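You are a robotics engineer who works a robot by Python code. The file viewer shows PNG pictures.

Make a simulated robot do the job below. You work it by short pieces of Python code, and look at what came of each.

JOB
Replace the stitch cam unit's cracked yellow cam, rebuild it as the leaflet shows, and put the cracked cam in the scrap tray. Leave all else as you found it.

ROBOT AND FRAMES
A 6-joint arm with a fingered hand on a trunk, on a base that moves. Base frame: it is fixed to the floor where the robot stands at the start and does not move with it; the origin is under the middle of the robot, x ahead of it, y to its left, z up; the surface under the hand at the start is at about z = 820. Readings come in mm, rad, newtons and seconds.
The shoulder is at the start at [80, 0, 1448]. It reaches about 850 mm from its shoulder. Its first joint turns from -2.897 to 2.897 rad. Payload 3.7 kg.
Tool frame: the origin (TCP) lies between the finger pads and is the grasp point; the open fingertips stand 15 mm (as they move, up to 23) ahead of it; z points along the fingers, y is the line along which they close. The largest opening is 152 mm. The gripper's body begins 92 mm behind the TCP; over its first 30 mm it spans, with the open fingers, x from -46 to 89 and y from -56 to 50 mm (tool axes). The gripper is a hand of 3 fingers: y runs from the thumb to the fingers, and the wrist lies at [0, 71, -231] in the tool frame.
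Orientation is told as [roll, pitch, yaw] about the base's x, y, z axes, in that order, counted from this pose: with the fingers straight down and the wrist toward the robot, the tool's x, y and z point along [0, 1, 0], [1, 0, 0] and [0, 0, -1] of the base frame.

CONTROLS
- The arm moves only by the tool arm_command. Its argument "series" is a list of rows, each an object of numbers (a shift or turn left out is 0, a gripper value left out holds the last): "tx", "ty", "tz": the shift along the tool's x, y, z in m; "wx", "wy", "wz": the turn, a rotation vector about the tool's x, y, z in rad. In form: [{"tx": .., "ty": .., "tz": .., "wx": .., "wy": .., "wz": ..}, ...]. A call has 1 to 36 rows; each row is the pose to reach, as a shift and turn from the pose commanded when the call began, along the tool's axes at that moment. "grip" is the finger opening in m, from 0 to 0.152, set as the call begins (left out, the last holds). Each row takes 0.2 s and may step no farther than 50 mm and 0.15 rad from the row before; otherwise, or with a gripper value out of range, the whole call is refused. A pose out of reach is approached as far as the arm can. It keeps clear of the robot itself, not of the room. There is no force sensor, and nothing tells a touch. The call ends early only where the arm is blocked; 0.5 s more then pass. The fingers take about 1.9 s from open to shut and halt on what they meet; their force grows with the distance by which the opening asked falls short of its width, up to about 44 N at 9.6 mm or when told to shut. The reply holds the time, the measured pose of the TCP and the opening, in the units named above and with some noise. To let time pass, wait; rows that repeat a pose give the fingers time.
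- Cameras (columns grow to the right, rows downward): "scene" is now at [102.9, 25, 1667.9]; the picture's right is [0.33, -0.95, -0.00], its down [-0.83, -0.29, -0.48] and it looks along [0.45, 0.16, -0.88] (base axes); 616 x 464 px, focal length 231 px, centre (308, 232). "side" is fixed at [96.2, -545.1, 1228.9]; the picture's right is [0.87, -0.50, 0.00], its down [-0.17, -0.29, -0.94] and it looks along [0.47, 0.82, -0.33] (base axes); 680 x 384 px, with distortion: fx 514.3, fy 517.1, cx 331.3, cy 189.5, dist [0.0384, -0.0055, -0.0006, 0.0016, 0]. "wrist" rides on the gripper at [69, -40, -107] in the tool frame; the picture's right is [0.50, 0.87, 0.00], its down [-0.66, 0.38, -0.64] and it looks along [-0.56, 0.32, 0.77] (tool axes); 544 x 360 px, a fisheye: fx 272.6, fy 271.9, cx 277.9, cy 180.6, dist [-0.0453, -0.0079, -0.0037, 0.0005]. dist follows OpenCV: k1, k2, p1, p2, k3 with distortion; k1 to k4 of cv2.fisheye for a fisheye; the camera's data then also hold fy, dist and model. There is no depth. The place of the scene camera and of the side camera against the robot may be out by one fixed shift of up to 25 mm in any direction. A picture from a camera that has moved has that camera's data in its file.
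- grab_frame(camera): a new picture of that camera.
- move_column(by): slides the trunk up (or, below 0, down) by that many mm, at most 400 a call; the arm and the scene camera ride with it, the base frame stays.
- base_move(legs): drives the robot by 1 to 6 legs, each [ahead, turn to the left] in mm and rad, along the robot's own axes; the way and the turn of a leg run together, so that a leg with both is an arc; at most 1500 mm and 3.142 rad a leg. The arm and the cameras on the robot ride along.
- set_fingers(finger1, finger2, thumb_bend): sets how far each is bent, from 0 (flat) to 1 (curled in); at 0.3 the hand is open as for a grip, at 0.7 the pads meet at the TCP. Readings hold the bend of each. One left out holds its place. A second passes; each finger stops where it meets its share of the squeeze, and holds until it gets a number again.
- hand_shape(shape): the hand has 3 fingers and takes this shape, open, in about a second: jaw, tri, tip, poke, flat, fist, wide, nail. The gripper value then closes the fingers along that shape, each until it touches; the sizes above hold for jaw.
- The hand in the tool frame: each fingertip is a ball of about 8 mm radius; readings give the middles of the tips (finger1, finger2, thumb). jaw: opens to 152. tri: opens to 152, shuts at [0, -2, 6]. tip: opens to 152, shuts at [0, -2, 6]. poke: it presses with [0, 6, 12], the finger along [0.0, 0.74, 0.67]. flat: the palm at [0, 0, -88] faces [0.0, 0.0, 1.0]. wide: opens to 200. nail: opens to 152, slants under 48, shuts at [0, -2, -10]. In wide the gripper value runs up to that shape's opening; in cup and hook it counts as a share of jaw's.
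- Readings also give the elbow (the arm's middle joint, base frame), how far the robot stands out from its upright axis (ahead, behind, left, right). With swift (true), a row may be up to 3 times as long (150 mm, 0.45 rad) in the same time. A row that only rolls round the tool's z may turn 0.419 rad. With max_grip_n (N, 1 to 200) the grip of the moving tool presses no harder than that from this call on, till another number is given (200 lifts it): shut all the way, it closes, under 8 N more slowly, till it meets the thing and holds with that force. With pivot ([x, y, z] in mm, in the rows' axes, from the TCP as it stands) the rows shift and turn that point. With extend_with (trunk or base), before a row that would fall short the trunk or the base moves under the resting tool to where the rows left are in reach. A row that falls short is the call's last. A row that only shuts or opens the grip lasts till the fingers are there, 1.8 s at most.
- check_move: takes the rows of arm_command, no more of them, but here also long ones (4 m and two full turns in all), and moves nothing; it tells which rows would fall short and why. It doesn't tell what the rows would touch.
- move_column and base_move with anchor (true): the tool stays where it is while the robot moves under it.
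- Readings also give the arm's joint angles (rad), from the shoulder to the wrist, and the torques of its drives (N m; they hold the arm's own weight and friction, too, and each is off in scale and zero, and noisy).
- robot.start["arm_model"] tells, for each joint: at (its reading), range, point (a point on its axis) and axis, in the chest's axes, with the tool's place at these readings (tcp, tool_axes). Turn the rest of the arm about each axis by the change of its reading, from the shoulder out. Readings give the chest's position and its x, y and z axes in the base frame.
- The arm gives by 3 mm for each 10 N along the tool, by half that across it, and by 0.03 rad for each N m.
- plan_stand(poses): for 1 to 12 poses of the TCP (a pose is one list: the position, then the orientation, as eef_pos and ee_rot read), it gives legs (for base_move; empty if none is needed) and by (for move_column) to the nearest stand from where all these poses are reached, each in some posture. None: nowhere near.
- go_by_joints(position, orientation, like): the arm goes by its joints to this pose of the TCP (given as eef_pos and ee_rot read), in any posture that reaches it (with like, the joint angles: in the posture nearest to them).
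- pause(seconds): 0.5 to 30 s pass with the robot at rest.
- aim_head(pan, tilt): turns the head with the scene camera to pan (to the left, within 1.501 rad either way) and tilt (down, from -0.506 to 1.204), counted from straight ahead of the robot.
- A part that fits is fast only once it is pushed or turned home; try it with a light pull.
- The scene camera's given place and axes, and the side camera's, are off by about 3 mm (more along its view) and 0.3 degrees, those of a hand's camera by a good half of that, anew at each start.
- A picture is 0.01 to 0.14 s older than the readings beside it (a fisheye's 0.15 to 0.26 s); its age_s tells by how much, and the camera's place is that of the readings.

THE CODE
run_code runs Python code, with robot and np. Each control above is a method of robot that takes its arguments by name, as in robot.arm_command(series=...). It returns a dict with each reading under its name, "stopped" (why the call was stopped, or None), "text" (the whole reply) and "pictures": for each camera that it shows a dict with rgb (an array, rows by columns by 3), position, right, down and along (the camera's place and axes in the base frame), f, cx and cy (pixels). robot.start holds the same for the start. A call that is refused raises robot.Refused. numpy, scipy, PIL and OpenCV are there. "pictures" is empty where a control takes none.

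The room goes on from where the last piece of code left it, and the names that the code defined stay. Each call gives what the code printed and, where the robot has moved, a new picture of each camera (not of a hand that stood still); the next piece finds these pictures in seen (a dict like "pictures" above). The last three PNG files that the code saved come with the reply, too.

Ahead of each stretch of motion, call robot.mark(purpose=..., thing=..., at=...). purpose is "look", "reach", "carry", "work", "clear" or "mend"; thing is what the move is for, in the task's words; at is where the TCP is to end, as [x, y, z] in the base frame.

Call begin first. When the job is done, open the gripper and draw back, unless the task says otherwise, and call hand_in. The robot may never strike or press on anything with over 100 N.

Request:
begin()

```text
The code runs in /workdir/runs/start0.
t: 0.0
eef_pos: [500.6, -183.0, 921.8]
ee_rot: [-0.001, 0.0, 0.0]
gripper_width: 151.9
shape: jaw
bend: [0.3, 0.3, 0.3]
fingertips: [[72.7, 41.8, 5.9], [-73.5, 42.5, 6.6], [0.1, -83.4, 6.4]]
joint angles: [0.356, 0.831, 0.0, 0.525, -0.25, -2.011, -0.386]
joint torques: [-0.76, 14.12, 0.78, 4.53, -0.21, -0.59, -0.04]
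elbow: [337.3, -98.2, 1243.5]
trunk travel left (down, up): [-808.0, 32.0]
robot x, y, heading: [1.7, 1.1, 0.001]
stands out: [630.0, 268.0, 304.0, 304.0]
chest position: [-1.1, 0.4, 1447.9]
chest axes: [[1.0, 0.0, 0.0], [0.0, 1.0, 0.0001], [0.0, -0.0001, 1.0]]
head pan, tilt: [0.332, 1.072]
at 0 s; pictures: scene, wrist, side
```

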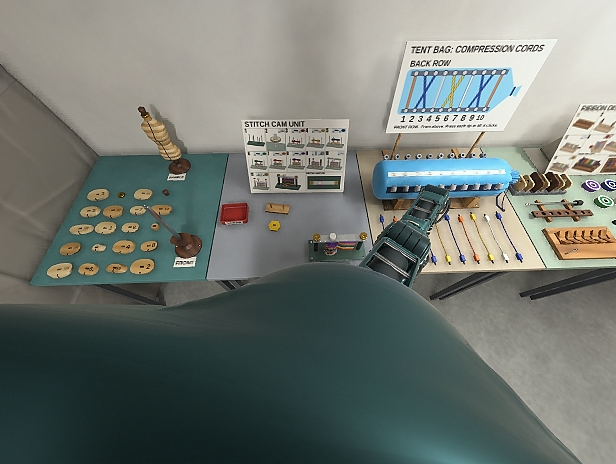

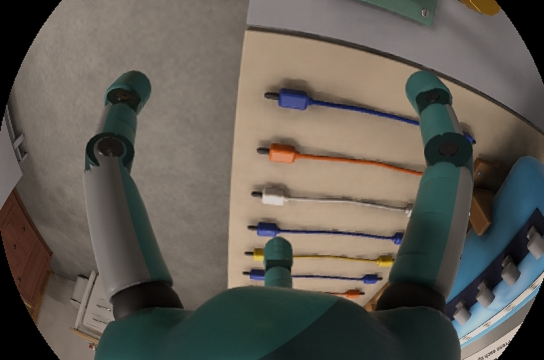

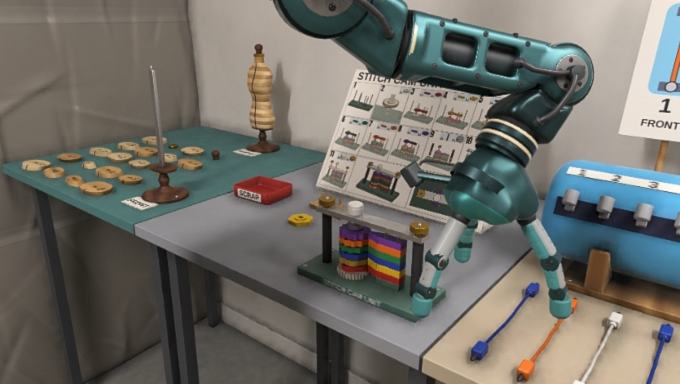

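```python
import numpy as np, cv2
from PIL import Image
print(robot.start.keys())
print(robot.start['arm_model'])
for k,v in robot.start['pictures'].items():
    print(k,{a:(b if a!='rgb' else b.shape) for a,b in v.items()})
def crop(p,box,s,name):
    im=Image.fromarray(p['rgb'] if isinstance(p,dict) else p).crop(box)
    im=im.resize((int(im.width*s),int(im.height*s)),Image.LANCZOS); im.save(name)
P=robot.start['pictures']
crop(P['scene'],(210,110,390,280),6,'a.png')
crop(P['side'],(220,150,480,330),5,'b.png')
crop(P['side'],(300,60,520,240),5,'c.png')
```

```text
dict_keys(['stopped', 'text', 't', 'eef_pos', 'ee_rot', 'gripper_width', 'shape', 'bend', 'fingertips', 'joint angles', 'joint torques', 'elbow', 'trunk travel left (down, up)', 'robot x, y, heading', 'stands out', 'chest position', 'chest axes', 'head pan, tilt', 'pictures', 'arm_model'])
{'at': [0.35605, 0.83008, 0.0, 0.52587, -0.25028, -2.0101, -0.38589], 'range': [[-2.86234, 2.86234], [-1.15192, 2.16421], [0.0, 0.0], [0.03491, 2.56563], [-2.86234, 2.86234], [-2.00713, 0.95993], [-3.00197, 3.00197]], 'point': [[79.9, 0.1, 98.3], [79.9, 0.1, 0.1], [150.8, -26.3, -69.0], [338.2, -96.0, -204.4], [407.9, -121.9, -256.5], [570.8, -182.5, -294.4], [525.9, -182.5, -348.0]], 'axis': [[0.0, -0.0001, -1.0], [-0.3486, -0.9373, 0.0], [0.0, 0.0, 0.0], [-0.3486, -0.9373, 0.0], [0.9157, -0.3406, -0.2132], [-0.2882, -0.9265, 0.2419], [-0.6428, -0.0001, -0.7661]], 'slides': [False, False, False, False, False, False, False], 'tcp': [500.1, -182.5, -525.0], 'tool_axes': [[-0.0001, 1.0, -0.0001], [1.0, 0.0001, 0.0], [0.0, -0.0001, -1.0]]}
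scene {'position': array([ 102.9,   25. , 1667.9]), 'right': array([ 3.261e-01, -9.453e-01, -1.000e-04]), 'down': array([-0.8297, -0.2862, -0.4792]), 'along': array([ 0.453 ,  0.1563, -0.8777]), 'f': 230.8, 'cx': 308.0, 'cy': 232.0, 'age_s': 0.039, 'rgb': (464, 616, 3)}
wrist {'position': array([ 460.1, -114.2, 1030.2]), 'right': array([ 0.8657,  0.5005, -0.0009]), 'down': array([ 0.3837, -0.6625,  0.6434]), 'along': array([ 0.3213, -0.5574, -0.7656]), 'f': 272.6, 'cx': 277.9, 'cy': 180.6, 'fy': 271.9, 'dist': array([-0.0453, -0.0079, -0.0037,  0.0005]), 'model': 'fisheye', 'age_s': 0.253, 'rgb': (360, 544, 3)}
side {'position': array([  96.2, -545.1, 1228.9]), 'right': array([ 0.8683, -0.4961,  0.    ]), 'down': array([-0.1653, -0.2893, -0.9429]), 'along': array([ 0.4678,  0.8187, -0.3331]), 'f': 514.3, 'cx': 331.3, 'cy': 189.5, 'fy': 517.1, 'dist': array([ 0.0384, -0.0055, -0.0006,  0.0016,  0.    ]), 'model': 'radial', 'age_s': 0.086, 'rgb': (384, 680, 3)}
at 0 s; pictures: a.png, b.png, c.png
```

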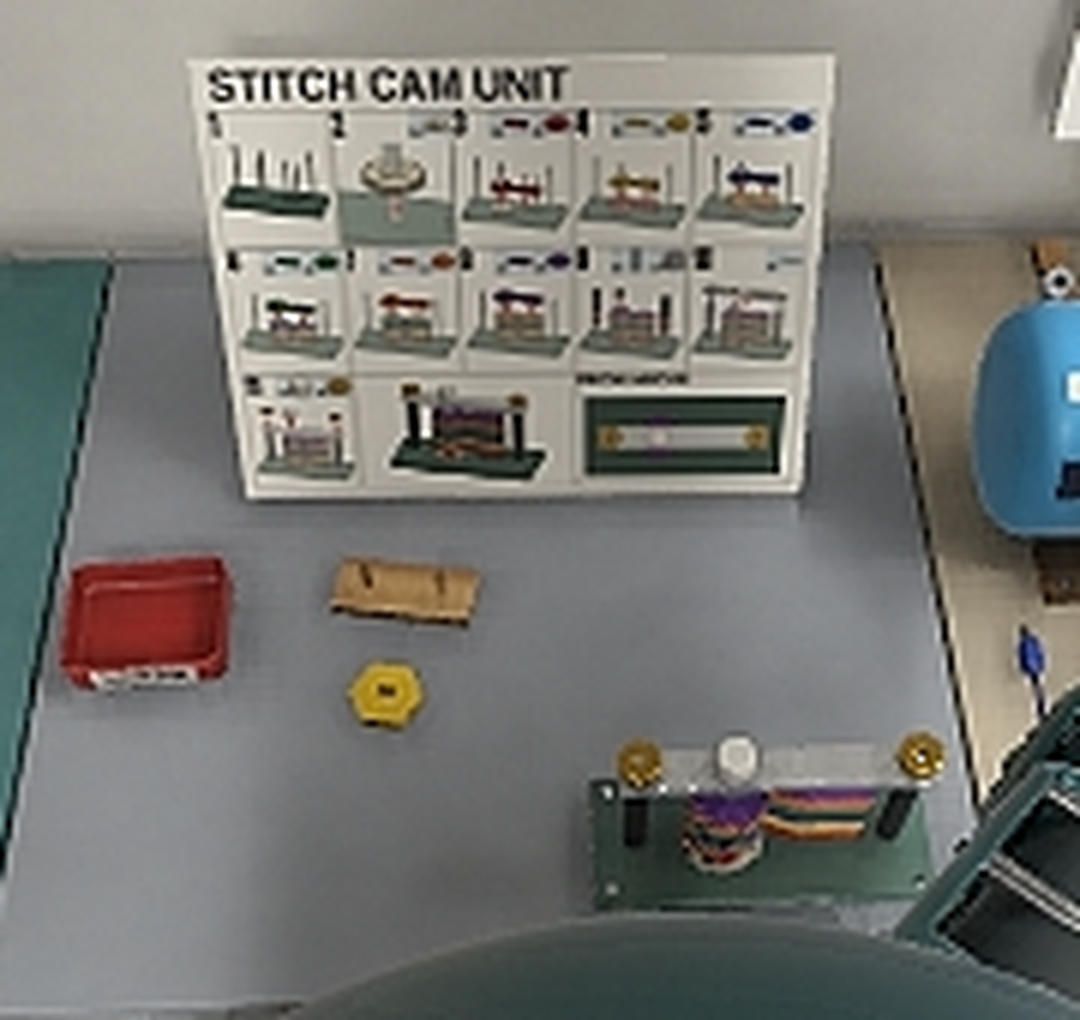

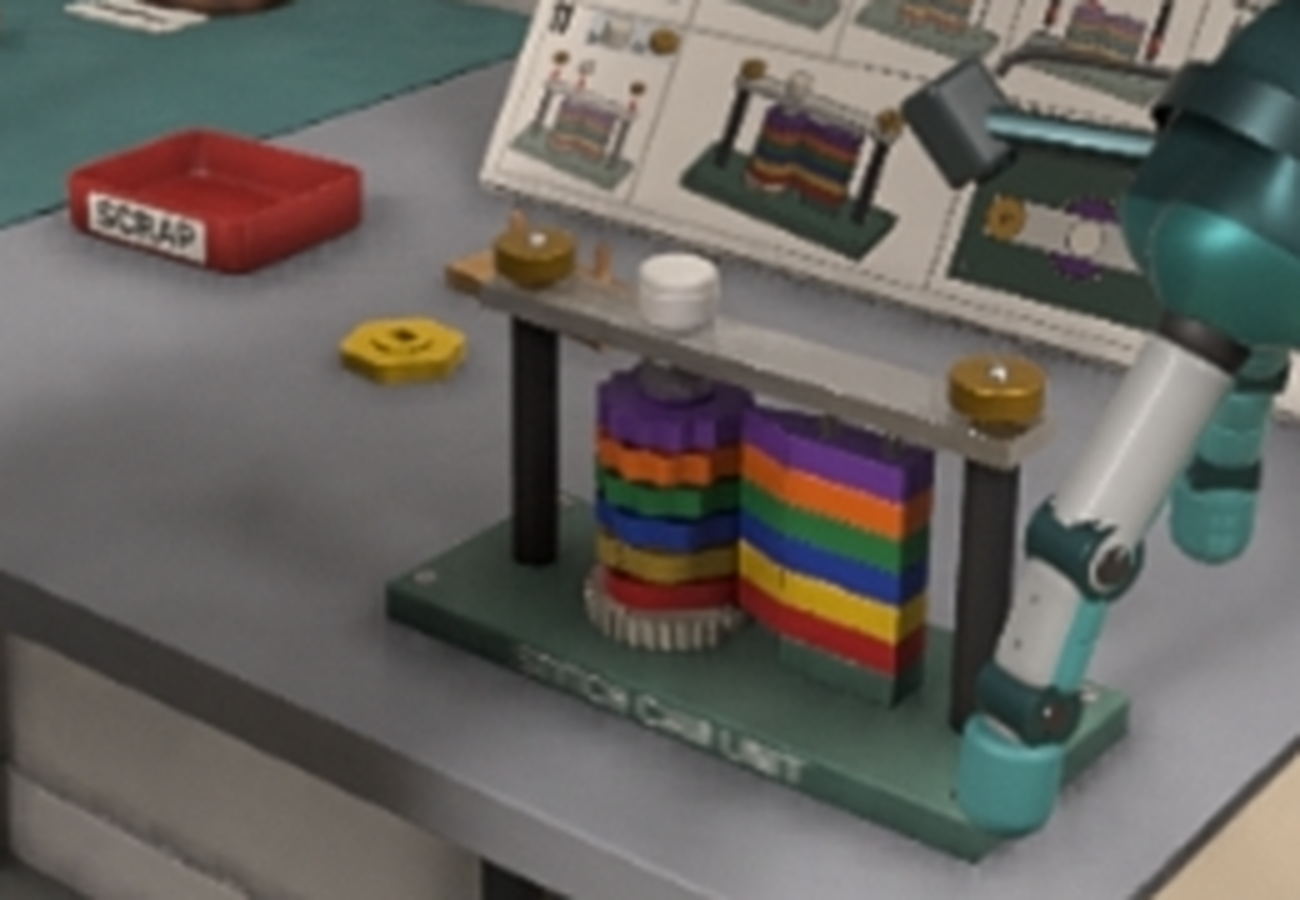

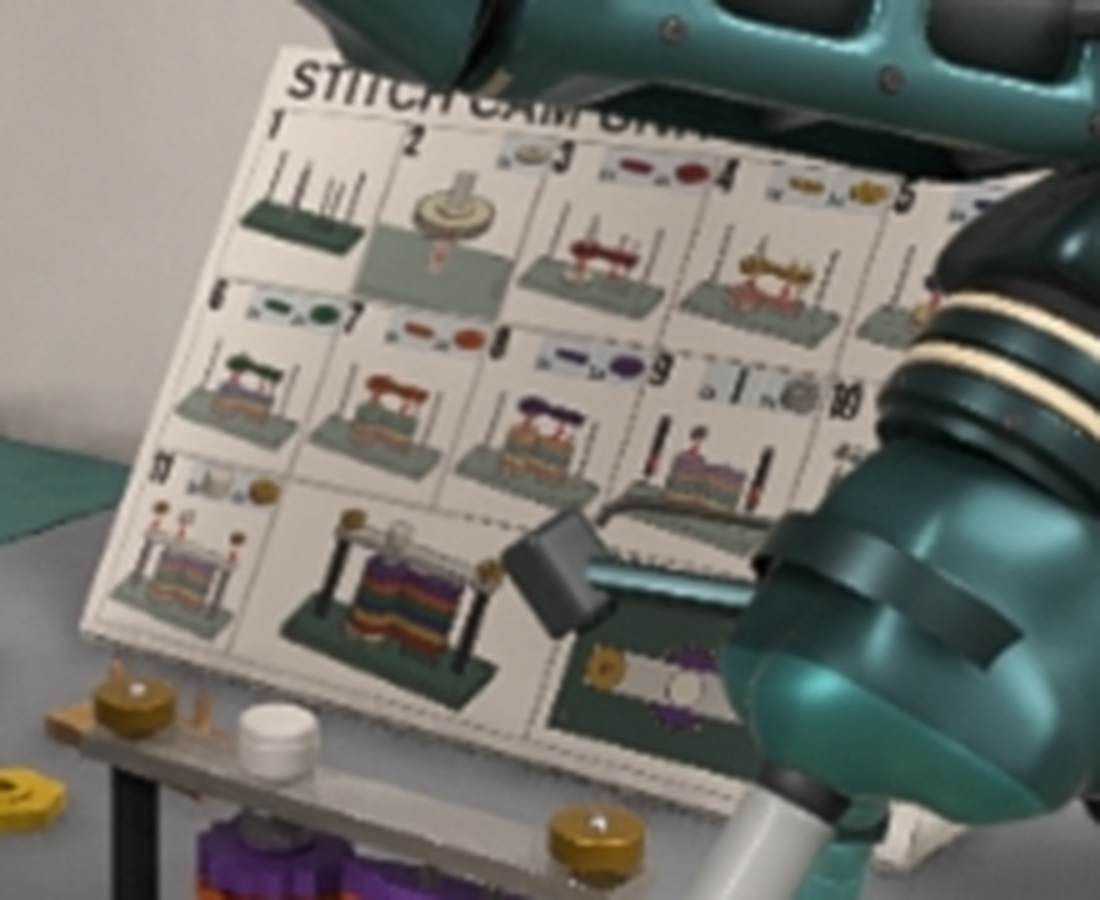

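```python
def Kd(p):
    K=np.array([[p['f'],0,p['cx']],[0,p.get('fy',p['f']),p['cy']],[0,0,1.]])
    return K
def Rc(p): 
    R=np.array([p['right'],p['down'],p['along']],float)
    U,_,Vt=np.linalg.svd(R); return U@Vt
def ray(p,u,v):
    K=Kd(p); pt=np.array([[[u,v]]],float)
    m=p.get('model')
    if m=='fisheye': n=cv2.fisheye.undistortPoints(pt,K,np.array(p['dist'],float))[0,0]
    elif m=='radial': n=cv2.undistortPoints(pt,K,np.array(p['dist'],float))[0,0]
    else: n=np.array([(u-K[0,2])/K[0,0],(v-K[1,2])/K[1,1]])
    d=Rc(p).T@np.array([n[0],n[1],1.]); return np.array(p['position'],float),d/np.linalg.norm(d)
def proj(p,X):
    X=np.atleast_2d(np.array(X,float)); c=(X-np.array(p['position']))@Rc(p).T
    K=Kd(p); m=p.get('model')
    if m=='fisheye':
        r=np.hypot(c[:,0],c[:,1]); th=np.arctan2(r,c[:,2]); k=p['dist']
        td=th*(1+k[0]*th**2+k[1]*th**4+k[2]*th**6+k[3]*th**8)
        s=td/np.maximum(r,1e-9)
        return np.stack([K[0,0]*c[:,0]*s+K[0,2],K[1,1]*c[:,1]*s+K[1,2]],1)
    d=np.array(p['dist'],float) if m=='radial' else np.zeros(5)
    return cv2.projectPoints(c,np.zeros(3),np.zeros(3),K,d)[0][:,0]
def onz(p,u,v,z):
    o,d=ray(p,u,v); return o+d*(z-o[2])/d[2]
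def tri(*obs):
    A=np.zeros((3,3));b=np.zeros(3);rs=[]
    for p,u,v in obs:
        o,d=ray(p,u,v);M=np.eye(3)-np.outer(d,d);A+=M;b+=M@o;rs.append((o,M))
    X=np.linalg.solve(A,b); return X,[round(float(np.linalg.norm(M@(X-o))),2) for o,M in rs]
np.set_printoptions(precision=2,suppress=True,linewidth=160)
def avg(cam,n=6):
    fs=[robot.grab_frame(camera=cam)['pictures'][cam] for i in range(n)]
    p=dict(fs[-1]); p['rgb']=np.clip(np.mean([f['rgb'].astype(float) for f in fs],0)+.5,0,255).astype(np.uint8)
    for k in ['position','right','down','along']: p[k]=np.mean([f[k] for f in fs],0)
    return p
S0=avg('scene',8); D0=avg('side',8)
sc=lambda x,y:(210+x/6-.5,110+y/6-.5)
sd=lambda x,y:(220+x/5-.5,150+y/5-.5)
for n,a,b in [('nutL',(640,760),(537,240)),('nutR',(922,752),(997,372)),('knob',(738,755),(679,270)),('newcam',(386,691),(404,335)),('baseFL',(596,905),(388,585)),('screwFL',(612,889),(425,577)),('leafBL',(247,497),(481,185)),('pegL',(362,567),(517,213)),('pegR',(440,572),(603,247))]:
    print(n,tri((S0,*sc(*a)),(D0,*sd(*b))))
for n,a in [('trayFL',(65,680)),('trayBR',(228,560)),('leafBR',(800,493)),('tabFL',(0,1015)),('tabBL',(112,258)),('tabBR',(875,250)),('tabR',(975,820))]:
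    print(n,onz(S0,*sc(*a),820))
crop(S0,(235,115,355,200),10,'a.png')
crop(D0,(280,180,460,325),7,'b.png')
```

```text
nutL (array([468.89, 120.92, 945.98]), [0.16, 0.16])
nutR (array([527.86, -34.62, 946.45]), [0.22, 0.22])
knob (array([488.29,  67.2 , 950.23]), [0.45, 0.45])
newcam (array([519.93, 321.22, 831.66]), [0.88, 0.88])
baseFL (array([417.32, 129.8 , 833.63]), [0.56, 0.56])
screwFL (array([428.73, 123.45, 836.92]), [0.54, 0.54])
leafBL (array([648.1 , 493.49, 822.04]), [1.86, 1.86])
pegL (array([598.51, 369.85, 854.43]), [0.37, 0.37])
pegR (array([610.82, 315.45, 854.91]), [1.78, 1.78])
trayFL [460.45 545.18 820.  ]
trayBR [593.06 481.88 820.  ]
leafBR [794.08  93.   820.  ]
tabFL [229.97 461.67 820.  ]
tabBL [847.74 717.37 820.  ]
tabBR [1070.95   99.88  820.  ]
tabR [563.23 -90.32 820.  ]
at 0 s; pictures: a.png, b.png
```

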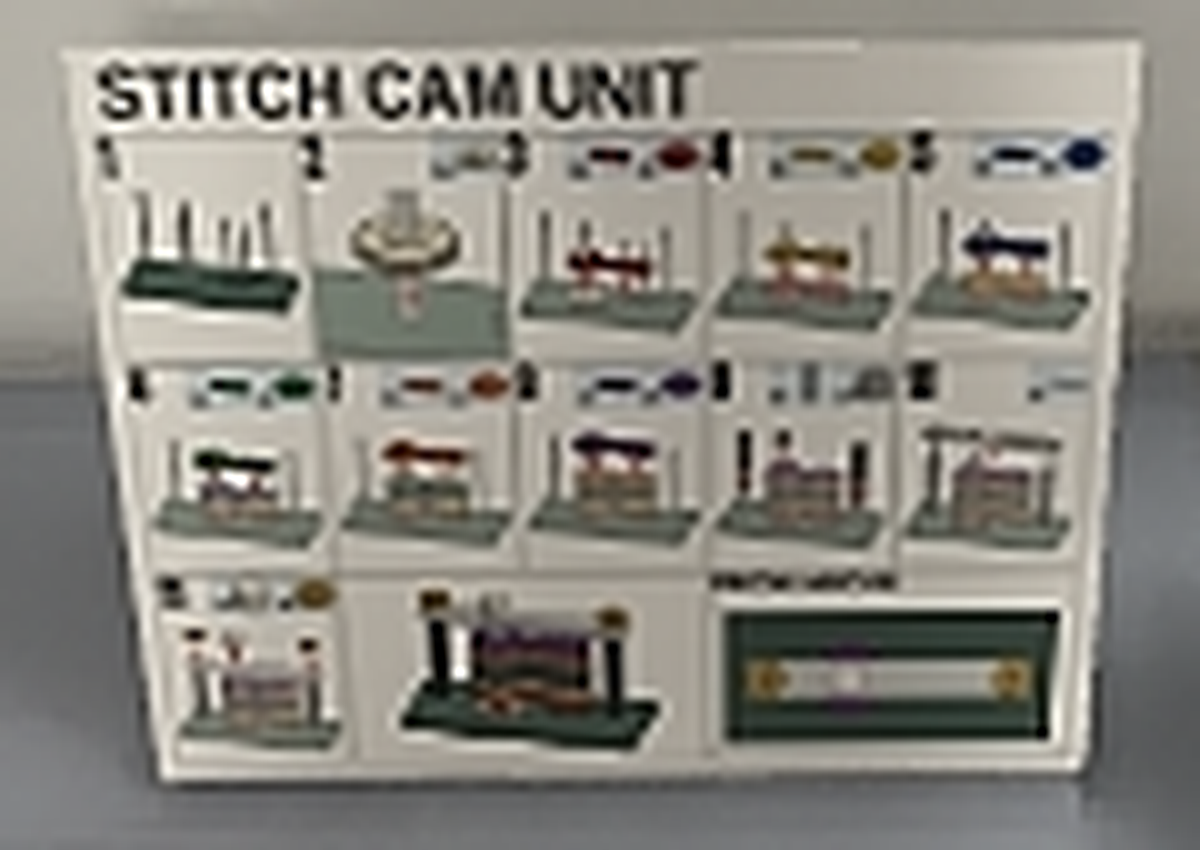

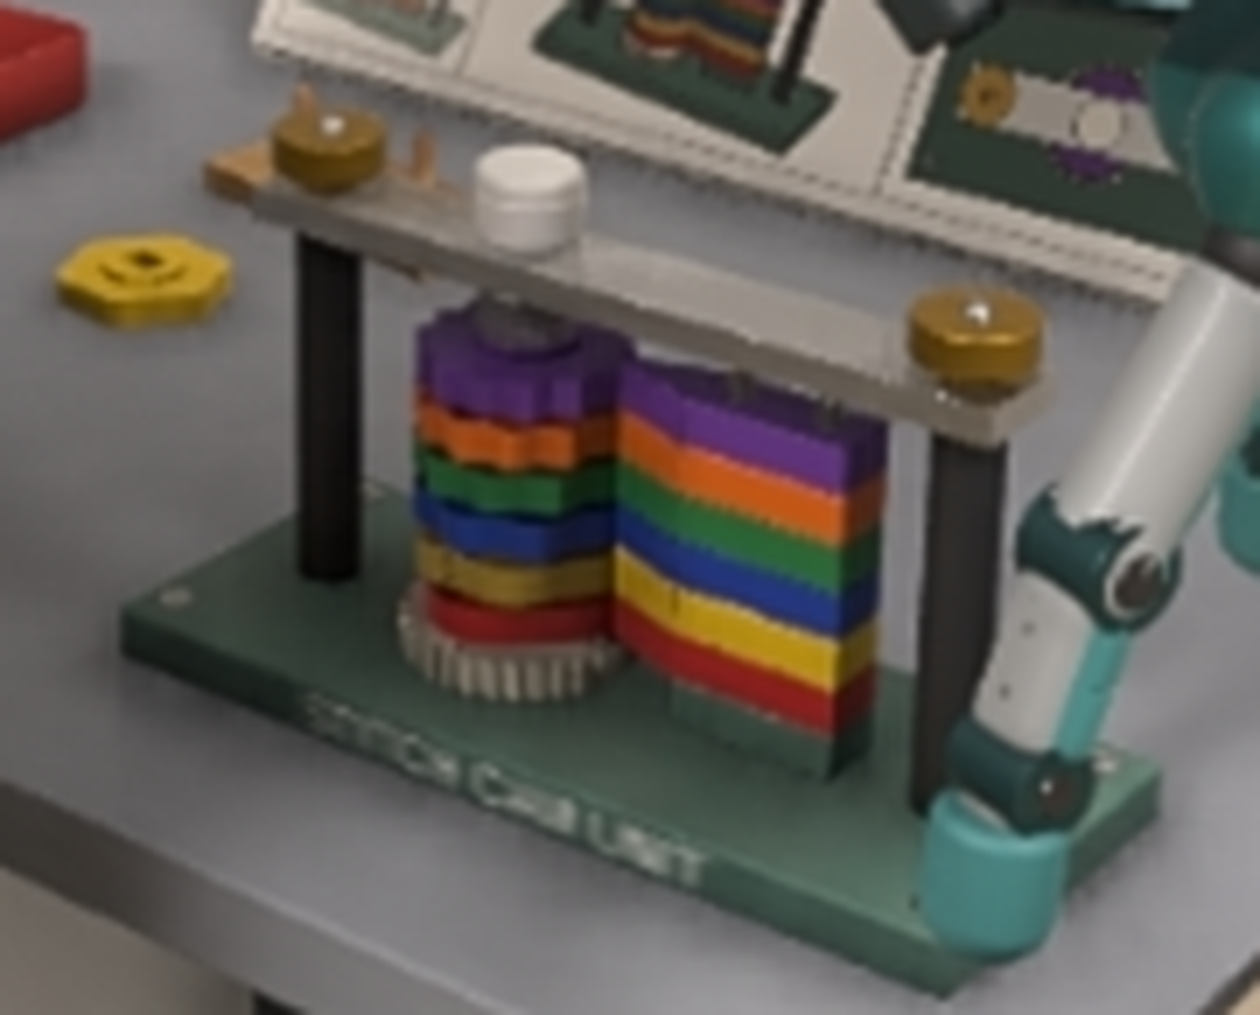

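```python
from scipy.spatial.transform import Rotation as Rot, Slerp
from scipy.optimize import least_squares
AM=robot.start['arm_model']
R0=np.array([[0,1,0],[1,0,0],[0,0,-1.]]).T
def RR(yaw,pitch=0,roll=0): return Rot.from_euler('xyz',[roll,pitch,yaw],degrees=True).as_matrix()@R0
def Rread(e): return Rot.from_euler('xyz',e).as_matrix()@R0
def eul(R): return Rot.from_matrix(R@R0.T).as_euler('xyz')
q_at=np.array(AM['at']); PT=np.array(AM['point']); AX=np.array(AM['axis']); RG=np.array(AM['range'])
def fk(q,chest=np.array([-1.1,.4,1447.9]),pts=False):
    R=np.eye(3); t=np.zeros(3); out=[]
    for i in range(7):
        out.append(R@PT[i]+t+chest)
        if i==2: continue
        a=AX[i]/np.linalg.norm(AX[i]); Ri=Rot.from_rotvec(a*(q[i]-q_at[i])).as_matrix()
        t=R@(PT[i]-Ri@PT[i])+t; R=R@Ri
    p=R@np.array(AM['tcp'])+t+chest; Rt=R@np.array(AM['tool_axes']).T
    return (p,Rt,out) if pts else (p,Rt)
IDX=[0,1,3,4,5,6]
def ik(p,R,q0,chest=np.array([-1.1,.4,1447.9])):
    def f(x):
        q=np.zeros(7);q[IDX]=x; pp,Rt=fk(q,chest)
        return np.r_[(pp-p)/300,Rot.from_matrix(Rt@R.T).as_rotvec()]
    s=least_squares(f,np.array(q0)[IDX],method='lm'); q=np.zeros(7);q[IDX]=s.x
    ok=np.all((q[IDX]>=RG[IDX,0]-.005)&(q[IDX]<=RG[IDX,1]+.005)) and s.cost<1e-7
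    return q,ok
for nm,pp in [('nutL',[469,121,940]),('nutR',[528,-35,940]),('cam',[488,67,860]),('new',[520,321,826])]:
  for dz in [0,-150]:
    ch=np.array([-1.1,.4,1447.9+dz]); print(nm,dz)
    q=q_at.copy()
    for y in range(0,361,30):
        q,ok=ik(np.array(pp,float),RR(y),q,ch); print('  ',y,q[IDX],ok)
r=[robot.grab_frame(camera='side') for i in range(4)]
print(r[0].keys()); print([x.get('eef_pos') for x in r],[x.get('ee_rot') for x in r])
```

```text
nutL 0
   0 [-0.26  0.57  1.11  0.23 -2.34  0.36] False
   30 [-0.33  0.57  1.1  -0.17 -2.35 -0.27] False
   60 [-0.4   0.52  1.2  -0.51 -2.24 -0.86] False
   90 [-0.46  0.42  1.36 -0.7  -2.02 -1.35] False
   120 [-0.47  0.31  1.54 -0.71 -1.75 -1.79] True
   150 [-0.44  0.21  1.68 -0.56 -1.47 -2.24] True
   180 [-0.36  0.14  1.77 -0.24 -1.26 -2.79] True
   210 [-0.25  0.14  1.78  0.18 -1.24 -3.41] False
   240 [-0.17  0.2   1.7   0.52 -1.43 -3.97] False
   270 [-0.13  0.29  1.56  0.7  -1.71 -4.43] False
   300 [-0.14  0.4   1.39  0.71 -1.98 -4.87] False
   330 [-0.19  0.5   1.22  0.55 -2.21 -5.35] False
   360 [-0.26  0.57  1.11  0.23 -2.34 -5.92] False
nutL -150
   0 [-0.26  0.67  1.49  0.52 -2.81  0.69] False
   30 [-0.33  0.68  1.49 -0.41 -2.83 -0.54] False
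   60 [-0.4   0.64  1.57 -0.89 -2.62 -1.34] False
   90 [-0.46  0.56  1.71 -0.96 -2.36 -1.8 ] False
   120 [-0.47  0.48  1.87 -0.85 -2.11 -2.17] False
   150 [-0.44  0.4   2.02 -0.6  -1.91 -2.53] True
   180 [-0.36  0.35  2.11 -0.23 -1.79 -2.91] True
   210 [-0.25  0.35  2.12  0.18 -1.78 -3.31] False
   240 [-0.17  0.39  2.04  0.55 -1.89 -3.7 ] False
   270 [-0.13  0.47  1.9   0.82 -2.08 -4.07] False
   300 [-0.14  0.55  1.73  0.96 -2.32 -4.43] False
   330 [-0.19  0.63  1.58  0.91 -2.58 -4.87] False
   360 [-0.26  0.67  1.49  0.52 -2.81 -5.59] False
nutR 0
   0 [ 0.07  0.77  0.71 -0.05 -2.18 -0.08] False
   30 [ 0.    0.71  0.83 -0.39 -2.14 -0.63] False
   60 [-0.05  0.6   1.05 -0.63 -1.99 -1.16] True
   90 [-0.08  0.47  1.27 -0.71 -1.75 -1.62] True
   120 [-0.06  0.36  1.46 -0.62 -1.48 -2.08] True
   150 [ 0.    0.28  1.58 -0.35 -1.25 -2.61] True
   180 [ 0.09  0.25  1.62  0.06 -1.18 -3.24] False
   210 [ 0.18  0.3   1.56  0.45 -1.31 -3.84] False
   240 [ 0.23  0.39  1.41  0.66 -1.56 -4.34] False
   270 [ 0.23  0.51  1.2   0.7  -1.83 -4.8 ] False
   300 [ 0.2   0.64  0.98  0.57 -2.05 -5.28] False
   330 [ 0.14  0.74  0.78  0.29 -2.16 -5.81] False
   360 [ 0.07  0.77  0.71 -0.05 -2.18 -6.37] False
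nutR -150
   0 [ 0.07  0.81  1.22 -0.11 -2.72 -0.15] False
   30 [ 0.    0.77  1.29 -0.66 -2.59 -1.  ] False
   60 [-0.05  0.7   1.44 -0.87 -2.36 -1.56] False
   90 [-0.08  0.6   1.63 -0.84 -2.11 -1.99] False
   120 [-0.06  0.52  1.8  -0.65 -1.89 -2.38] True
   150 [ 0.    0.45  1.92 -0.33 -1.74 -2.78] True
   180 [ 0.09  0.44  1.95  0.06 -1.69 -3.21] False
   210 [ 0.18  0.47  1.89  0.44 -1.77 -3.63] False
   240 [ 0.23  0.54  1.75  0.72 -1.95 -4.02] False
   270 [ 0.23  0.63  1.57  0.87 -2.18 -4.42] False
   300 [ 0.2   0.72  1.39  0.84 -2.43 -4.87] False
   330 [ 0.14  0.79  1.26  0.53 -2.65 -5.5 ] False
   360 [ 0.07  0.81  1.22 -0.11 -2.72 -6.43] False
cam 0
   0 [-0.14  0.72  0.5   0.09 -1.91  0.14] True
   30 [-0.21  0.69  0.56 -0.21 -1.91 -0.31] True
   60 [-0.28  0.57  0.79 -0.49 -1.87 -0.79] True
   90 [-0.32  0.43  1.03 -0.66 -1.69 -1.25] True
   120 [-0.33  0.3   1.25 -0.69 -1.43 -1.7 ] True
   150 [-0.28  0.19  1.4  -0.54 -1.13 -2.22] True
   180 [-0.19  0.14  1.47 -0.16 -0.93 -2.9 ] True
   210 [-0.09  0.15  1.46  0.33 -0.98 -3.67] False
   240 [-0.01  0.23  1.35  0.62 -1.24 -4.28] False
   270 [ 0.01  0.35  1.17  0.7  -1.54 -4.75] False
   300 [-0.01  0.49  0.94  0.61 -1.77 -5.2 ] False
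   330 [-0.07  0.62  0.69  0.39 -1.9  -5.68] False
   360 [-0.14  0.72  0.5   0.09 -1.91 -6.15] False
cam -150
   0 [-0.14  0.61  1.28  0.17 -2.59  0.25] False
   30 [-0.21  0.6   1.3  -0.36 -2.55 -0.54] False
   60 [-0.28  0.55  1.41 -0.7  -2.37 -1.18] False
   90 [-0.32  0.45  1.57 -0.8  -2.12 -1.65] False
   120 [-0.33  0.35  1.74 -0.72 -1.85 -2.06] True
   150 [-0.28  0.27  1.88 -0.48 -1.61 -2.49] True
   180 [-0.19  0.22  1.95 -0.12 -1.48 -2.98] True
   210 [-0.09  0.23  1.93  0.27 -1.51 -3.5 ] False
   240 [-0.01  0.3   1.83  0.59 -1.7  -3.97] False
   270 [ 0.01  0.39  1.68  0.77 -1.95 -4.38] False
   300 [-0.01  0.49  1.51  0.78 -2.22 -4.81] False
   330 [-0.07  0.57  1.36  0.6  -2.45 -5.33] False
   360 [-0.14  0.61  1.28  0.17 -2.59 -6.03] False
new 0
   0 [-0.56  0.87  0.24  0.35 -1.54  0.47] False
   30 [-0.62  0.88  0.24  0.06 -1.62  0.08] False
   60 [-0.67  0.87  0.24 -0.24 -1.59 -0.32] False
   90 [-0.72  0.86  0.24 -0.5  -1.45 -0.69] False
   120 [-0.75  0.84  0.24 -0.71 -1.22 -1.04] False
   150 [-0.75  0.81  0.24 -0.84 -0.93 -1.39] False
   180 [-0.71  0.79  0.24 -0.83 -0.59 -1.83] False
   210 [-0.64  0.78  0.24 -0.25 -0.32 -2.81] False
   240 [-0.57  0.78  0.24  0.71 -0.46 -4.18] False
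   270 [-0.52  0.8   0.24  0.86 -0.8  -4.74] False
   300 [-0.51  0.82  0.24  0.77 -1.11 -5.11] False
   330 [-0.52  0.85  0.24  0.59 -1.37 -5.45] False
   360 [-0.56  0.87  0.24  0.35 -1.54 -5.81] False
new -150
   0 [-0.56  1.08  0.24  0.36 -1.85  0.56] False
   30 [-0.62  1.09  0.24  0.06 -1.93  0.1 ] False
   60 [-0.67  1.09  0.24 -0.25 -1.9  -0.38] False
   90 [-0.72  1.08  0.24 -0.51 -1.74 -0.82] False
   120 [-0.75  1.06  0.24 -0.68 -1.5  -1.22] True
   150 [-0.75  1.32 -0.44 -0.91 -0.89 -1.27] False
   180 [-0.71  1.4  -0.68 -1.24 -0.46 -1.35] False
   210 [-0.64  1.43 -0.77 -2.02 -0.09 -1.03] False
   240 [-0.57  1.42 -0.73 -1.72  0.3  -1.79] False
   270 [-0.52  1.36 -0.55 -2.11  0.71 -1.83] False
   300 [-0.5   1.23 -0.19 -2.38  1.19 -1.94] False
   330 [-0.52  1.07  0.24 -2.55  1.65 -2.16] False
   360 [-0.56  1.08  0.24 -2.78  1.85 -2.58] False
dict_keys(['stopped', 'text', 'taken', 'pictures'])
[None, None, None, None] [None, None, None, None]
at 0 s; pictures: none, as the robot has not moved
```

```python
TH=20.8
def T2B(u,v,z):
    c,s=np.cos(np.radians(TH)),np.sin(np.radians(TH)); return np.array([c*u-s*v,s*u+c*v,z],float)
def B2T(X):
    c,s=np.cos(np.radians(TH)),np.sin(np.radians(TH)); return np.array([c*X[0]+s*X[1],-s*X[0]+c*X[1],X[2]],float)
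X,e=tri((S0,*sc(190,62)),(D0,300+283/5-.5,60+47/5-.5)); print(X,B2T(X),e, B2T([648,493,822]),B2T([794,93,820]))
# fast FK + IK
def rodr(a,t):
    K=np.array([[0,-a[2],a[1]],[a[2],0,-a[0]],[-a[1],a[0],0]]); return np.eye(3)+np.sin(t)*K+(1-np.cos(t))*K@K
AXn=[a/np.linalg.norm(a) if np.linalg.norm(a)>0 else a for a in AX]
def fk(q,chest=np.array([-1.1,.4,1447.9]),head=0.,full=False):
    R=rodr([0,0,1],head); t=np.array(chest,float); ps=[];axs=[]
    for i in range(7):
        ps.append(R@PT[i]+t); axs.append(R@AXn[i])
        if i==2: continue
        Ri=rodr(AXn[i],q[i]-q_at[i]); t=R@(PT[i]-Ri@PT[i])+t; R=R@Ri
    p=R@np.array(AM['tcp'])+t; Rt=R@np.array(AM['tool_axes']).T
    return (p,Rt,ps,axs) if full else (p,Rt)
def ik(p,R,q0,chest=np.array([-1.1,.4,1447.9]),head=0.):
    q=np.array(q0,float).copy()
    for it in range(60):
        pp,Rt,ps,axs=fk(q,chest,head,True)
        e=np.r_[(p-pp)/300,Rot.from_matrix(R@Rt.T).as_rotvec()]
        if np.linalg.norm(e)<1e-4: break
        J=np.array([np.r_[np.cross(axs[i],pp-ps[i])/300,axs[i]] for i in IDX]).T
        dq=np.linalg.solve(J.T@J+1e-3*np.eye(6),J.T@e); m=np.abs(dq).max()
        if m>.3: dq*=.3/m
        q[IDX]+=dq; q[3]=max(q[3],0.3)
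    ok=np.all((q[IDX]>=RG[IDX,0]-.005)&(q[IDX]<=RG[IDX,1]+.005)) and np.linalg.norm(e)<2e-3
    return q,bool(ok)
def yawrange(p,chest,head=0.,step=10):
    out=[]
    for sg in (1,-1):
        q=q_at.copy(); q[3]=1.0
        for y in range(0,260,step):
            q,ok=ik(np.array(p,float),RR(sg*y+TH),q,chest,head)
            if ok: out.append(sg*y)
    out=sorted(set(out)); segs=[]
    for y in out:
        if segs and y-segs[-1][1]<=step: segs[-1][1]=y
        else: segs.append([y,y])
    return segs
for fw in (0,60):
  for dz in (30,-50,-120):
    ch=np.array([-1.1+fw*.935,.4+fw*.355,1447.9+dz]); print('fw',fw,'dz',dz)
    for nm,pp in [('nutL',(481,-53,940)),('nutR',(481,-220,940)),('camlo',(481,-110,860)),('camhi',(481,-110,980)),('new',(600,116,826)),('peg',(690,105,880)),('tray',(675,293,835)),('park',(480,100,826))]:
        print('   ',nm,yawrange(T2B(*pp),ch))
```

```text
[ 786.44  537.71 1086.92] [ 926.13  223.4  1086.92] [2.1, 2.1] [780.83 230.76 822.  ] [ 775.28 -195.02  820.  ]
fw 0 dz 30
    nutL [[-170, -70], [60, 170]]
    nutR [[-190, 140]]
    camlo [[-180, -60], [40, 160]]
    camhi [[-180, -90], [70, 160]]
    new []
    peg []
    tray []
    park [[-150, -70], [110, 190]]
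fw 0 dz -50
    nutL [[-170, -100], [90, 160]]
    nutR [[-190, -110], [60, 140]]
    camlo [[-180, -80], [50, 160]]
    camhi [[-180, -110], [90, 160]]
    new [[-160, -120], [150, 190]]
    peg []
    tray []
    park [[-150, 190]]
fw 0 dz -120
    nutL [[-170, -120], [110, 160]]
    nutR [[-190, -130], [80, 140]]
    camlo [[-180, -100], [80, 160]]
    camhi [[-180, -140], [110, 150]]
    new [[-150, -90], [120, 180]]
    peg [[-160, -150], [170, 180]]
    tray []
    park [[-150, -60], [90, 190]]
fw 60 dz 30
    nutL [[-170, -80], [80, 160]]
    nutR [[-200, -100], [40, 140]]
    camlo [[-180, -40], [10, 160]]
    camhi [[-180, -100], [80, 160]]
    new [[-150, -130], [160, 190]]
    peg []
    tray []
    park [[-150, 0], [40, 190]]
fw 60 dz -50
    nutL [[-170, -110], [100, 160]]
    nutR [[-200, -120], [70, 140]]
    camlo [[-180, -90], [70, 160]]
    camhi [[-180, -130], [100, 150]]
    new [[-150, -70], [100, 190]]
    peg [[-160, -120], [140, 180]]
    tray []
    park [[-150, -40], [80, 190]]
fw 60 dz -120
    nutL [[-170, -130], [120, 160]]
    nutR [[-190, -140], [90, 140]]
    camlo [[-180, -110], [80, 150]]
    camhi [[-180, -150], [130, 150]]
    new [[-150, -30], [60, 190]]
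    peg [[-160, -90], [120, 180]]
    tray []
    park [[-150, -70], [110, 190]]
at 0 s; pictures: none, as the robot has not moved
```

```python
st=robot.start
Rst=Rread(st['ee_rot']); w=st['pictures']['wrist']
CAMP=np.array([69,-40,-107.]); 
print((np.array(w['position'])-st['eef_pos'])@Rst, Rc(w)@Rst)
CAMR=(Rc(w)@Rst)  # rows: right, down, along in tool axes
def campose(c,tgt,roll):
    a=np.array(tgt,float)-c; a/=np.linalg.norm(a)
    r=np.cross([0,0,1.],a); r/=np.linalg.norm(r)   # picture right = world left (picture upside down)
    d=np.cross(a,r); M=np.array([r,d,a]); M=M@rodr(a,np.radians(roll)).T
    R=M.T@CAMR; return c-R@CAMP,R
tips0=np.array([[73,42,6],[-73,42,6],[0,-84,6.]])
ln=np.array([-np.cos(np.radians(28.8)),0,np.sin(np.radians(28.8))])
for cu,cz in [(600,1060),(620,1060),(600,1020),(620,1020),(580,1060)]:
  for roll in (-40,-20,0,20,40):
    p,R=campose(T2B(cu,15,cz),T2B(852,15,955),roll)
    q,ok=ik(p,R,[-.3,.5,0,1,-.5,-1.5,-1.]); 
    tp=[B2T(p+R@t) for t in tips0]
    print(cu,cz,roll,B2T(p),np.degrees(eul(R)),q[IDX],ok,round(min((t-[779,0,820])@ln for t in tp)),round(min(t[2] for t in tp)))
```

```text
[  68.69  -40.5  -108.47] [[ 0.5   0.87  0.  ]
 [-0.66  0.38 -0.64]
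 [-0.56  0.32  0.77]]
600 1060 -40 [ 720.69   10.18 1003.25] [-36.36  21.47  98.66] [-0.71  1.21  0.3  -1.25 -1.41 -0.35] False 86 943
600 1060 -20 [ 720.2    12.51 1002.06] [-31.35   3.68  92.01] [-0.64  1.22  0.3  -0.94 -1.33 -0.43] False 87 956
600 1060 0 [ 720.04   15.15 1001.68] [-24.15 -13.33  83.64] [-0.54  1.21  0.3  -0.61 -1.29 -0.52] False 87 977
600 1060 20 [ 720.23   17.76 1002.15] [-13.41 -28.85  71.97] [-0.44  1.21  0.3  -0.29 -1.23 -0.59] False 87 957
600 1060 40 [ 720.76   20.04 1003.42] [  3.22 -41.41  54.54] [-0.33  1.18  0.3   0.05 -1.21 -0.67] False 86 943
620 1060 -40 [738.92  10.18 999.63] [-34.54  21.82  99.34] [-0.7   1.25  0.3  -1.25 -1.39 -0.36] False 67 941
620 1060 -20 [738.39  12.51 998.46] [-29.7    4.23  92.12] [-0.62  1.3   0.3  -0.95 -1.3  -0.41] False 67 954
620 1060 0 [738.22  15.15 998.08] [-22.57 -12.54  83.29] [-0.53  1.27  0.3  -0.61 -1.29 -0.53] False 68 974
620 1060 20 [738.43  17.76 998.55] [-11.89 -27.76  71.25] [-0.43  1.26  0.3  -0.27 -1.25 -0.6 ] False 67 954
620 1060 40 [739.    20.04 999.8 ] [  4.47 -39.96  53.72] [-0.33  1.29  0.3   0.05 -1.16 -0.67] False 67 941
600 1020 -40 [727.52  10.18 980.95] [-44.83  19.54  95.69] [-0.72  1.16  0.3  -1.33 -1.38 -0.12] False 77 914
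600 1020 -20 [727.2   12.51 979.7 ] [-39.07   1.02  91.69] [-0.64  1.14  0.3  -1.02 -1.25 -0.26] False 80 928
600 1020 0 [727.1   15.15 979.3 ] [-31.73 -16.93  85.62] [-0.55  1.11  0.3  -0.67 -1.16 -0.4 ] False 80 950
600 1020 20 [727.22  17.76 979.8 ] [-21.05 -33.75  75.95] [-0.44  1.    0.35 -0.3  -1.22 -0.58] True 80 928
600 1020 40 [727.57  20.04 981.13] [ -3.54 -48.    59.31] [-0.33  1.    0.3   0.06 -1.16 -0.68] False 77 915
620 1020 -40 [746.68  10.18 978.31] [-43.61  19.85  96.11] [-0.7   1.19  0.3  -1.33 -1.36 -0.13] False 58 913
620 1020 -20 [746.34  12.51 977.07] [-37.94   1.41  91.72] [-0.64  1.05  0.3  -0.96 -1.35 -0.44] False 60 926
620 1020 0 [746.23  15.15 976.67] [-30.61 -16.42  85.3 ] [-0.54  1.22  0.3  -0.69 -1.09 -0.36] False 61 948
620 1020 20 [746.36  17.76 977.17] [-19.88 -33.07  75.31] [-0.44  1.18  0.3  -0.32 -1.05 -0.53] False 60 927
620 1020 40 [746.73  20.04 978.49] [ -2.46 -47.07  58.51] [-0.33  1.18  0.3   0.06 -0.98 -0.69] False 58 913
580 1060 -40 [ 702.15   10.18 1006.45] [-37.95  21.14  98.09] [-0.73  1.04  0.3  -1.24 -1.49 -0.5 ] False 105 945
580 1060 -20 [ 701.68   12.51 1005.25] [-32.78   3.19  91.93] [-0.65  1.07  0.3  -0.93 -1.43 -0.53] False 106 958
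580 1060 0 [ 701.53   15.15 1004.87] [-25.53 -14.02  83.97] [-0.55  0.95  0.54 -0.6  -1.52 -0.67] True 107 979
580 1060 20 [ 701.72   17.76 1005.35] [-14.77 -29.79  72.63] [-0.44  0.91  0.68 -0.28 -1.57 -0.68] True 106 959
580 1060 40 [ 702.21   20.04 1006.63] [  2.08 -42.66  55.3 ] [-0.33  0.88  0.69  0.05 -1.55 -0.66] True 105 945
at 0 s; pictures: none, as the robot has not moved
```

```python
CMD=[np.array([500.1,-182.6,922.3]),RR(0)]
LAST=dict(robot.start)
def ang(Ra,Rb): return np.linalg.norm(Rot.from_matrix(Ra.T@Rb).as_rotvec())
def lerp(A,B,t):
    return (A[0]+(B[0]-A[0])*t, A[1]@Rot.from_rotvec(Rot.from_matrix(A[1].T@B[1]).as_rotvec()*t).as_matrix())
def plan(wps,start=None,w=0.13,ease=True):
    # wps: (p,R,speed mm/row,blend mm)
    P=[tuple(start or CMD)]+[(np.array(x[0],float),x[1]) for x in wps]
    V=[x[2] if len(x)>2 else 40 for x in wps]; Bl=[x[3] if len(x)>3 else 30 for x in wps]
    n=len(wps); L=[max(np.linalg.norm(P[i+1][0]-P[i][0]),1e-6) for i in range(n)]
    pts=[P[0]];vs=[]; t0=0
    for i in range(n):
        r=min(Bl[i],.45*L[i],.45*L[i+1]) if i<n-1 else 0
        t1=1-r/L[i]
        for t in np.linspace(t0,t1,25)[1:]: pts.append(lerp(P[i],P[i+1],t)); vs.append(V[i])
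        if i<n-1:
            t0=r/L[i+1]
            if r>0:
                A=lerp(P[i],P[i+1],t1);C=lerp(P[i+1],P[i+2],t0)
                for t in np.linspace(0,1,13)[1:]:
                    pts.append(lerp(lerp(A,P[i+1],t),lerp(P[i+1],C,t),t)); vs.append(V[i]*(1-t)+V[i+1]*t)
    def wl(a,b):
        rv=Rot.from_matrix(a[1].T@b[1]).as_rotvec(); return np.linalg.norm(rv)/w
    dt=[max(np.linalg.norm(pts[k+1][0]-pts[k][0])/vs[k],wl(pts[k],pts[k+1]),1e-6) for k in range(len(vs))]
    T=np.r_[0,np.cumsum(dt)]; tot=T[-1]
    N=max(1,int(np.ceil(tot+(1 if ease and tot>2 else 0)-1e-6)))
    wt=np.ones(N)
    if ease and N>3: wt[0]=wt[-1]=.5
    ts=np.cumsum(wt)/wt.sum()*tot; out=[]
    for t in ts:
        k=min(max(np.searchsorted(T,t)-1,0),len(dt)-1); out.append(lerp(pts[k],pts[k+1],min(1,(t-T[k])/dt[k])))
    out[-1]=P[-1]; return out
def torows(poses,base):
    rows=[]
    for p,R in poses:
        t=base[1].T@(p-base[0])/1000; w=Rot.from_matrix(base[1].T@R).as_rotvec()
        rows.append(dict(tx=float(t[0]),ty=float(t[1]),tz=float(t[2]),wx=float(w[0]),wy=float(w[1]),wz=float(w[2])))
    return rows
def chk(poses,verbose=True):
    q=np.array(LAST['joint angles']); ch=np.array(LAST['chest position']); hd=LAST['robot x, y, heading'][2]; bad=[];qs=[]
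    for i,(p,R) in enumerate(poses):
        q,ok=ik(p,R,q,ch,hd); qs.append(q)
        if not ok: bad.append(i)
    qs=np.array(qs)
    if verbose: print('rows',len(poses),'bad',bad,'qmin',qs.min(0)[IDX],'qmax',qs.max(0)[IDX])
    return bad
def show(r):
    p=np.array(r['eef_pos']); e=np.degrees(r['ee_rot'])
    print('t',r['t'],'T',B2T(p),'cmdT',B2T(CMD[0]),'rpy',e,'yaw_t %.1f'%((e[2]-TH+180)%360-180),'w',r['gripper_width'],'stop',r['stopped'],'chest z',r['chest position'][2])
    print('   q',np.array(r['joint angles'])[IDX],'tau',np.array(r['joint torques'])[IDX],'tips',r['fingertips'])
def run(poses,grip=None,quiet=False,**kw):
    global LAST
    for i in range(0,len(poses),36):
        part=poses[i:i+36]; a=dict(series=torows(part,CMD),**kw)
        if grip is not None: a['grip']=grip/1000
        r=robot.arm_command(**a); LAST=r
        if r['stopped']:
            print('STOPPED',r['text']); CMD[0]=np.array(r['eef_pos']);CMD[1]=Rread(r['ee_rot']); break
        CMD[0],CMD[1]=part[-1][0].copy(),part[-1][1].copy()
    if not quiet: show(r)
    return r
def up(p,s,name,box=None):
    im=Image.fromarray(p['rgb'])
    if box: im=im.crop(box)
    im=im.resize((int(im.width*s),int(im.height*s)),Image.LANCZOS).rotate(180); im.save(name)
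pl,Rl=campose(T2B(585,15,1040),T2B(852,15,955),15)
path=plan([(CMD[0]+[0,-5,95],RR(25),35,50),(pl,Rl,45)])
bad=chk(path)
print(robot.check_move(series=torows(path,CMD))['text'])
```

```text
rows 15 bad [0, 1, 2, 3, 4, 5, 6, 7, 8, 9] qmin [-0.47  0.61  0.63 -0.59 -2.29 -1.03] qmax [ 0.35  0.9   1.31 -0.3  -1.46 -0.48]
would fall short: row 1, 2, 3, 4, 5, 6, 7, 8, 9, 10, 11, 12, 13, 14, 15 (row 1: joint 5 at its end (1 is at the shoulder); short by 12.0 mm and 0.052 rad; another posture of the arm reaches the last pose; with extend_with the robot looks for a place from which the rows are in reach)
fingertips at the last pose, as now bent (base frame): [[604.0, 333.0, 985.0], [732.0, 279.0, 1031.0], [644.0, 198.0, 949.0]]
at 0 s; pictures: scene, wrist, side
```

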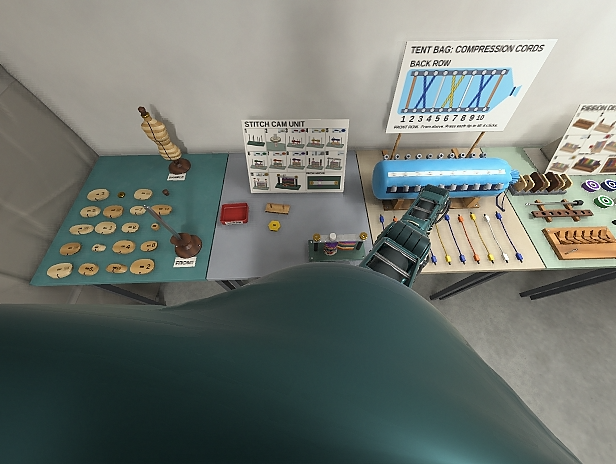

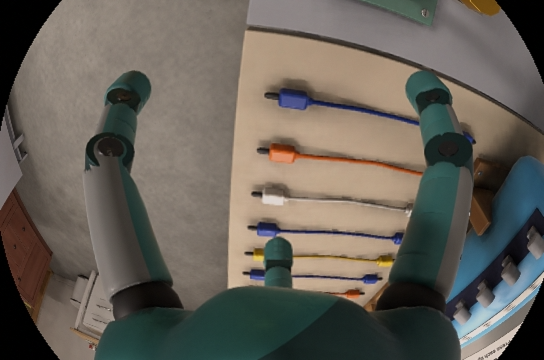

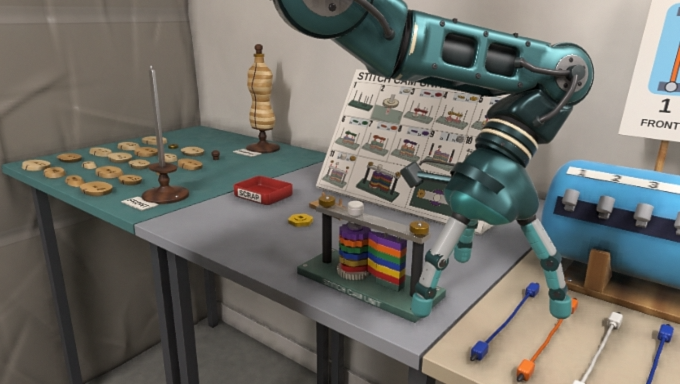

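```python
def RT(yaw,tilt=0,az=0):
    # yaw in table frame; fingers lean by tilt toward table azimuth az
    a=np.radians(az+TH); ax=np.array([np.sin(a),-np.cos(a),0]); return rodr(ax,np.radians(tilt))@RR(yaw+TH)
path=plan([(CMD[0]+[25,0,105],RT(-8,26,-35),30,40),(T2B(600,-130,1040),RT(30,28,-10),45,60),(pl,Rl,45)])
bad=chk(path)
for p,R in path: print(B2T(p),[B2T(p+R@t).round() for t in tips0])
c=robot.check_move(series=torows(path,CMD)); print(c['text'])
```

```text
rows 16 bad [0, 1, 2, 3, 4, 5, 6, 7, 8, 9, 10] qmin [-0.47  0.47  0.63 -0.47 -2.22 -0.73] qmax [ 0.35  0.9   1.64 -0.28 -1.46 -0.44]
[ 405.5  -349.37  935.04] [array([ 469., -295.,  930.]), array([ 421., -432.,  933.]), array([ 327., -322.,  925.])]
[ 411.17 -351.52  960.51] [array([ 473., -294.,  956.]), array([ 431., -433.,  966.]), array([ 332., -329.,  942.])]
[ 416.84 -353.67  985.99] [array([ 475., -293.,  982.]), array([ 440., -434.,  999.]), array([ 339., -337.,  959.])]
[ 425.02 -352.09 1010.44] [array([ 480., -288., 1007.]), array([ 452., -429., 1031.]), array([ 348., -343.,  977.])]
[ 444.1  -333.28 1027.86] [array([ 493., -265., 1024.]), array([ 477., -407., 1054.]), array([ 369., -333.,  990.])]
[ 469.89 -299.9  1030.5 ] [array([ 512., -227., 1025.]), array([ 509., -369., 1058.]), array([ 395., -307.,  992.])]
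[ 495.65 -266.26 1032.38] [array([ 531., -190., 1026.]), array([ 542., -331., 1061.]), array([ 422., -281.,  995.])]
[ 521.41 -232.62 1034.26] [array([ 549., -153., 1026.]), array([ 573., -292., 1064.]), array([ 449., -255.,  997.])]
[ 547.17 -198.99 1036.14] [array([ 568., -118., 1027.]), array([ 604., -253., 1067.]), array([ 478., -229.,  999.])]
[ 572.92 -165.33 1037.7 ] [array([ 586.,  -83., 1027.]), array([ 635., -213., 1069.]), array([ 506., -202., 1001.])]
[ 598.54 -131.62 1035.74] [array([ 604.,  -48., 1024.]), array([ 665., -174., 1068.]), array([ 536., -175.,  999.])]
[ 623.73  -98.15 1029.27] [array([ 621.,  -14., 1018.]), array([ 693., -134., 1062.]), array([ 566., -146.,  992.])]
[ 648.36  -65.16 1019.09] [array([ 639.,   18., 1009.]), array([ 719.,  -95., 1053.]), array([ 596., -118.,  979.])]
[ 672.9   -32.25 1008.48] [array([657.,  50., 999.]), array([ 745.,  -57., 1044.]), array([626., -89., 967.])]
[697.45   0.67 997.87] [array([674.,  81., 989.]), array([ 771.,  -18., 1035.]), array([657., -59., 954.])]
[709.72  17.12 992.56] [array([683.,  97., 984.]), array([ 783.,    1., 1031.]), array([672., -44., 948.])]
would fall short: row 1, 2, 3, 4, 5, 6, 7, 8, 9, 10, 11, 12, 13, 14, 15, 16 (row 1: joint 5 at its end (1 is at the shoulder); short by 12.0 mm and 0.052 rad; another posture of the arm reaches the last pose; with extend_with the robot looks for a place from which the rows are in reach)
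fingertips at the last pose, as now bent (base frame): [[604.0, 333.0, 985.0], [732.0, 279.0, 1031.0], [644.0, 198.0, 949.0]]
at 0 s; pictures: scene, wrist, side
```

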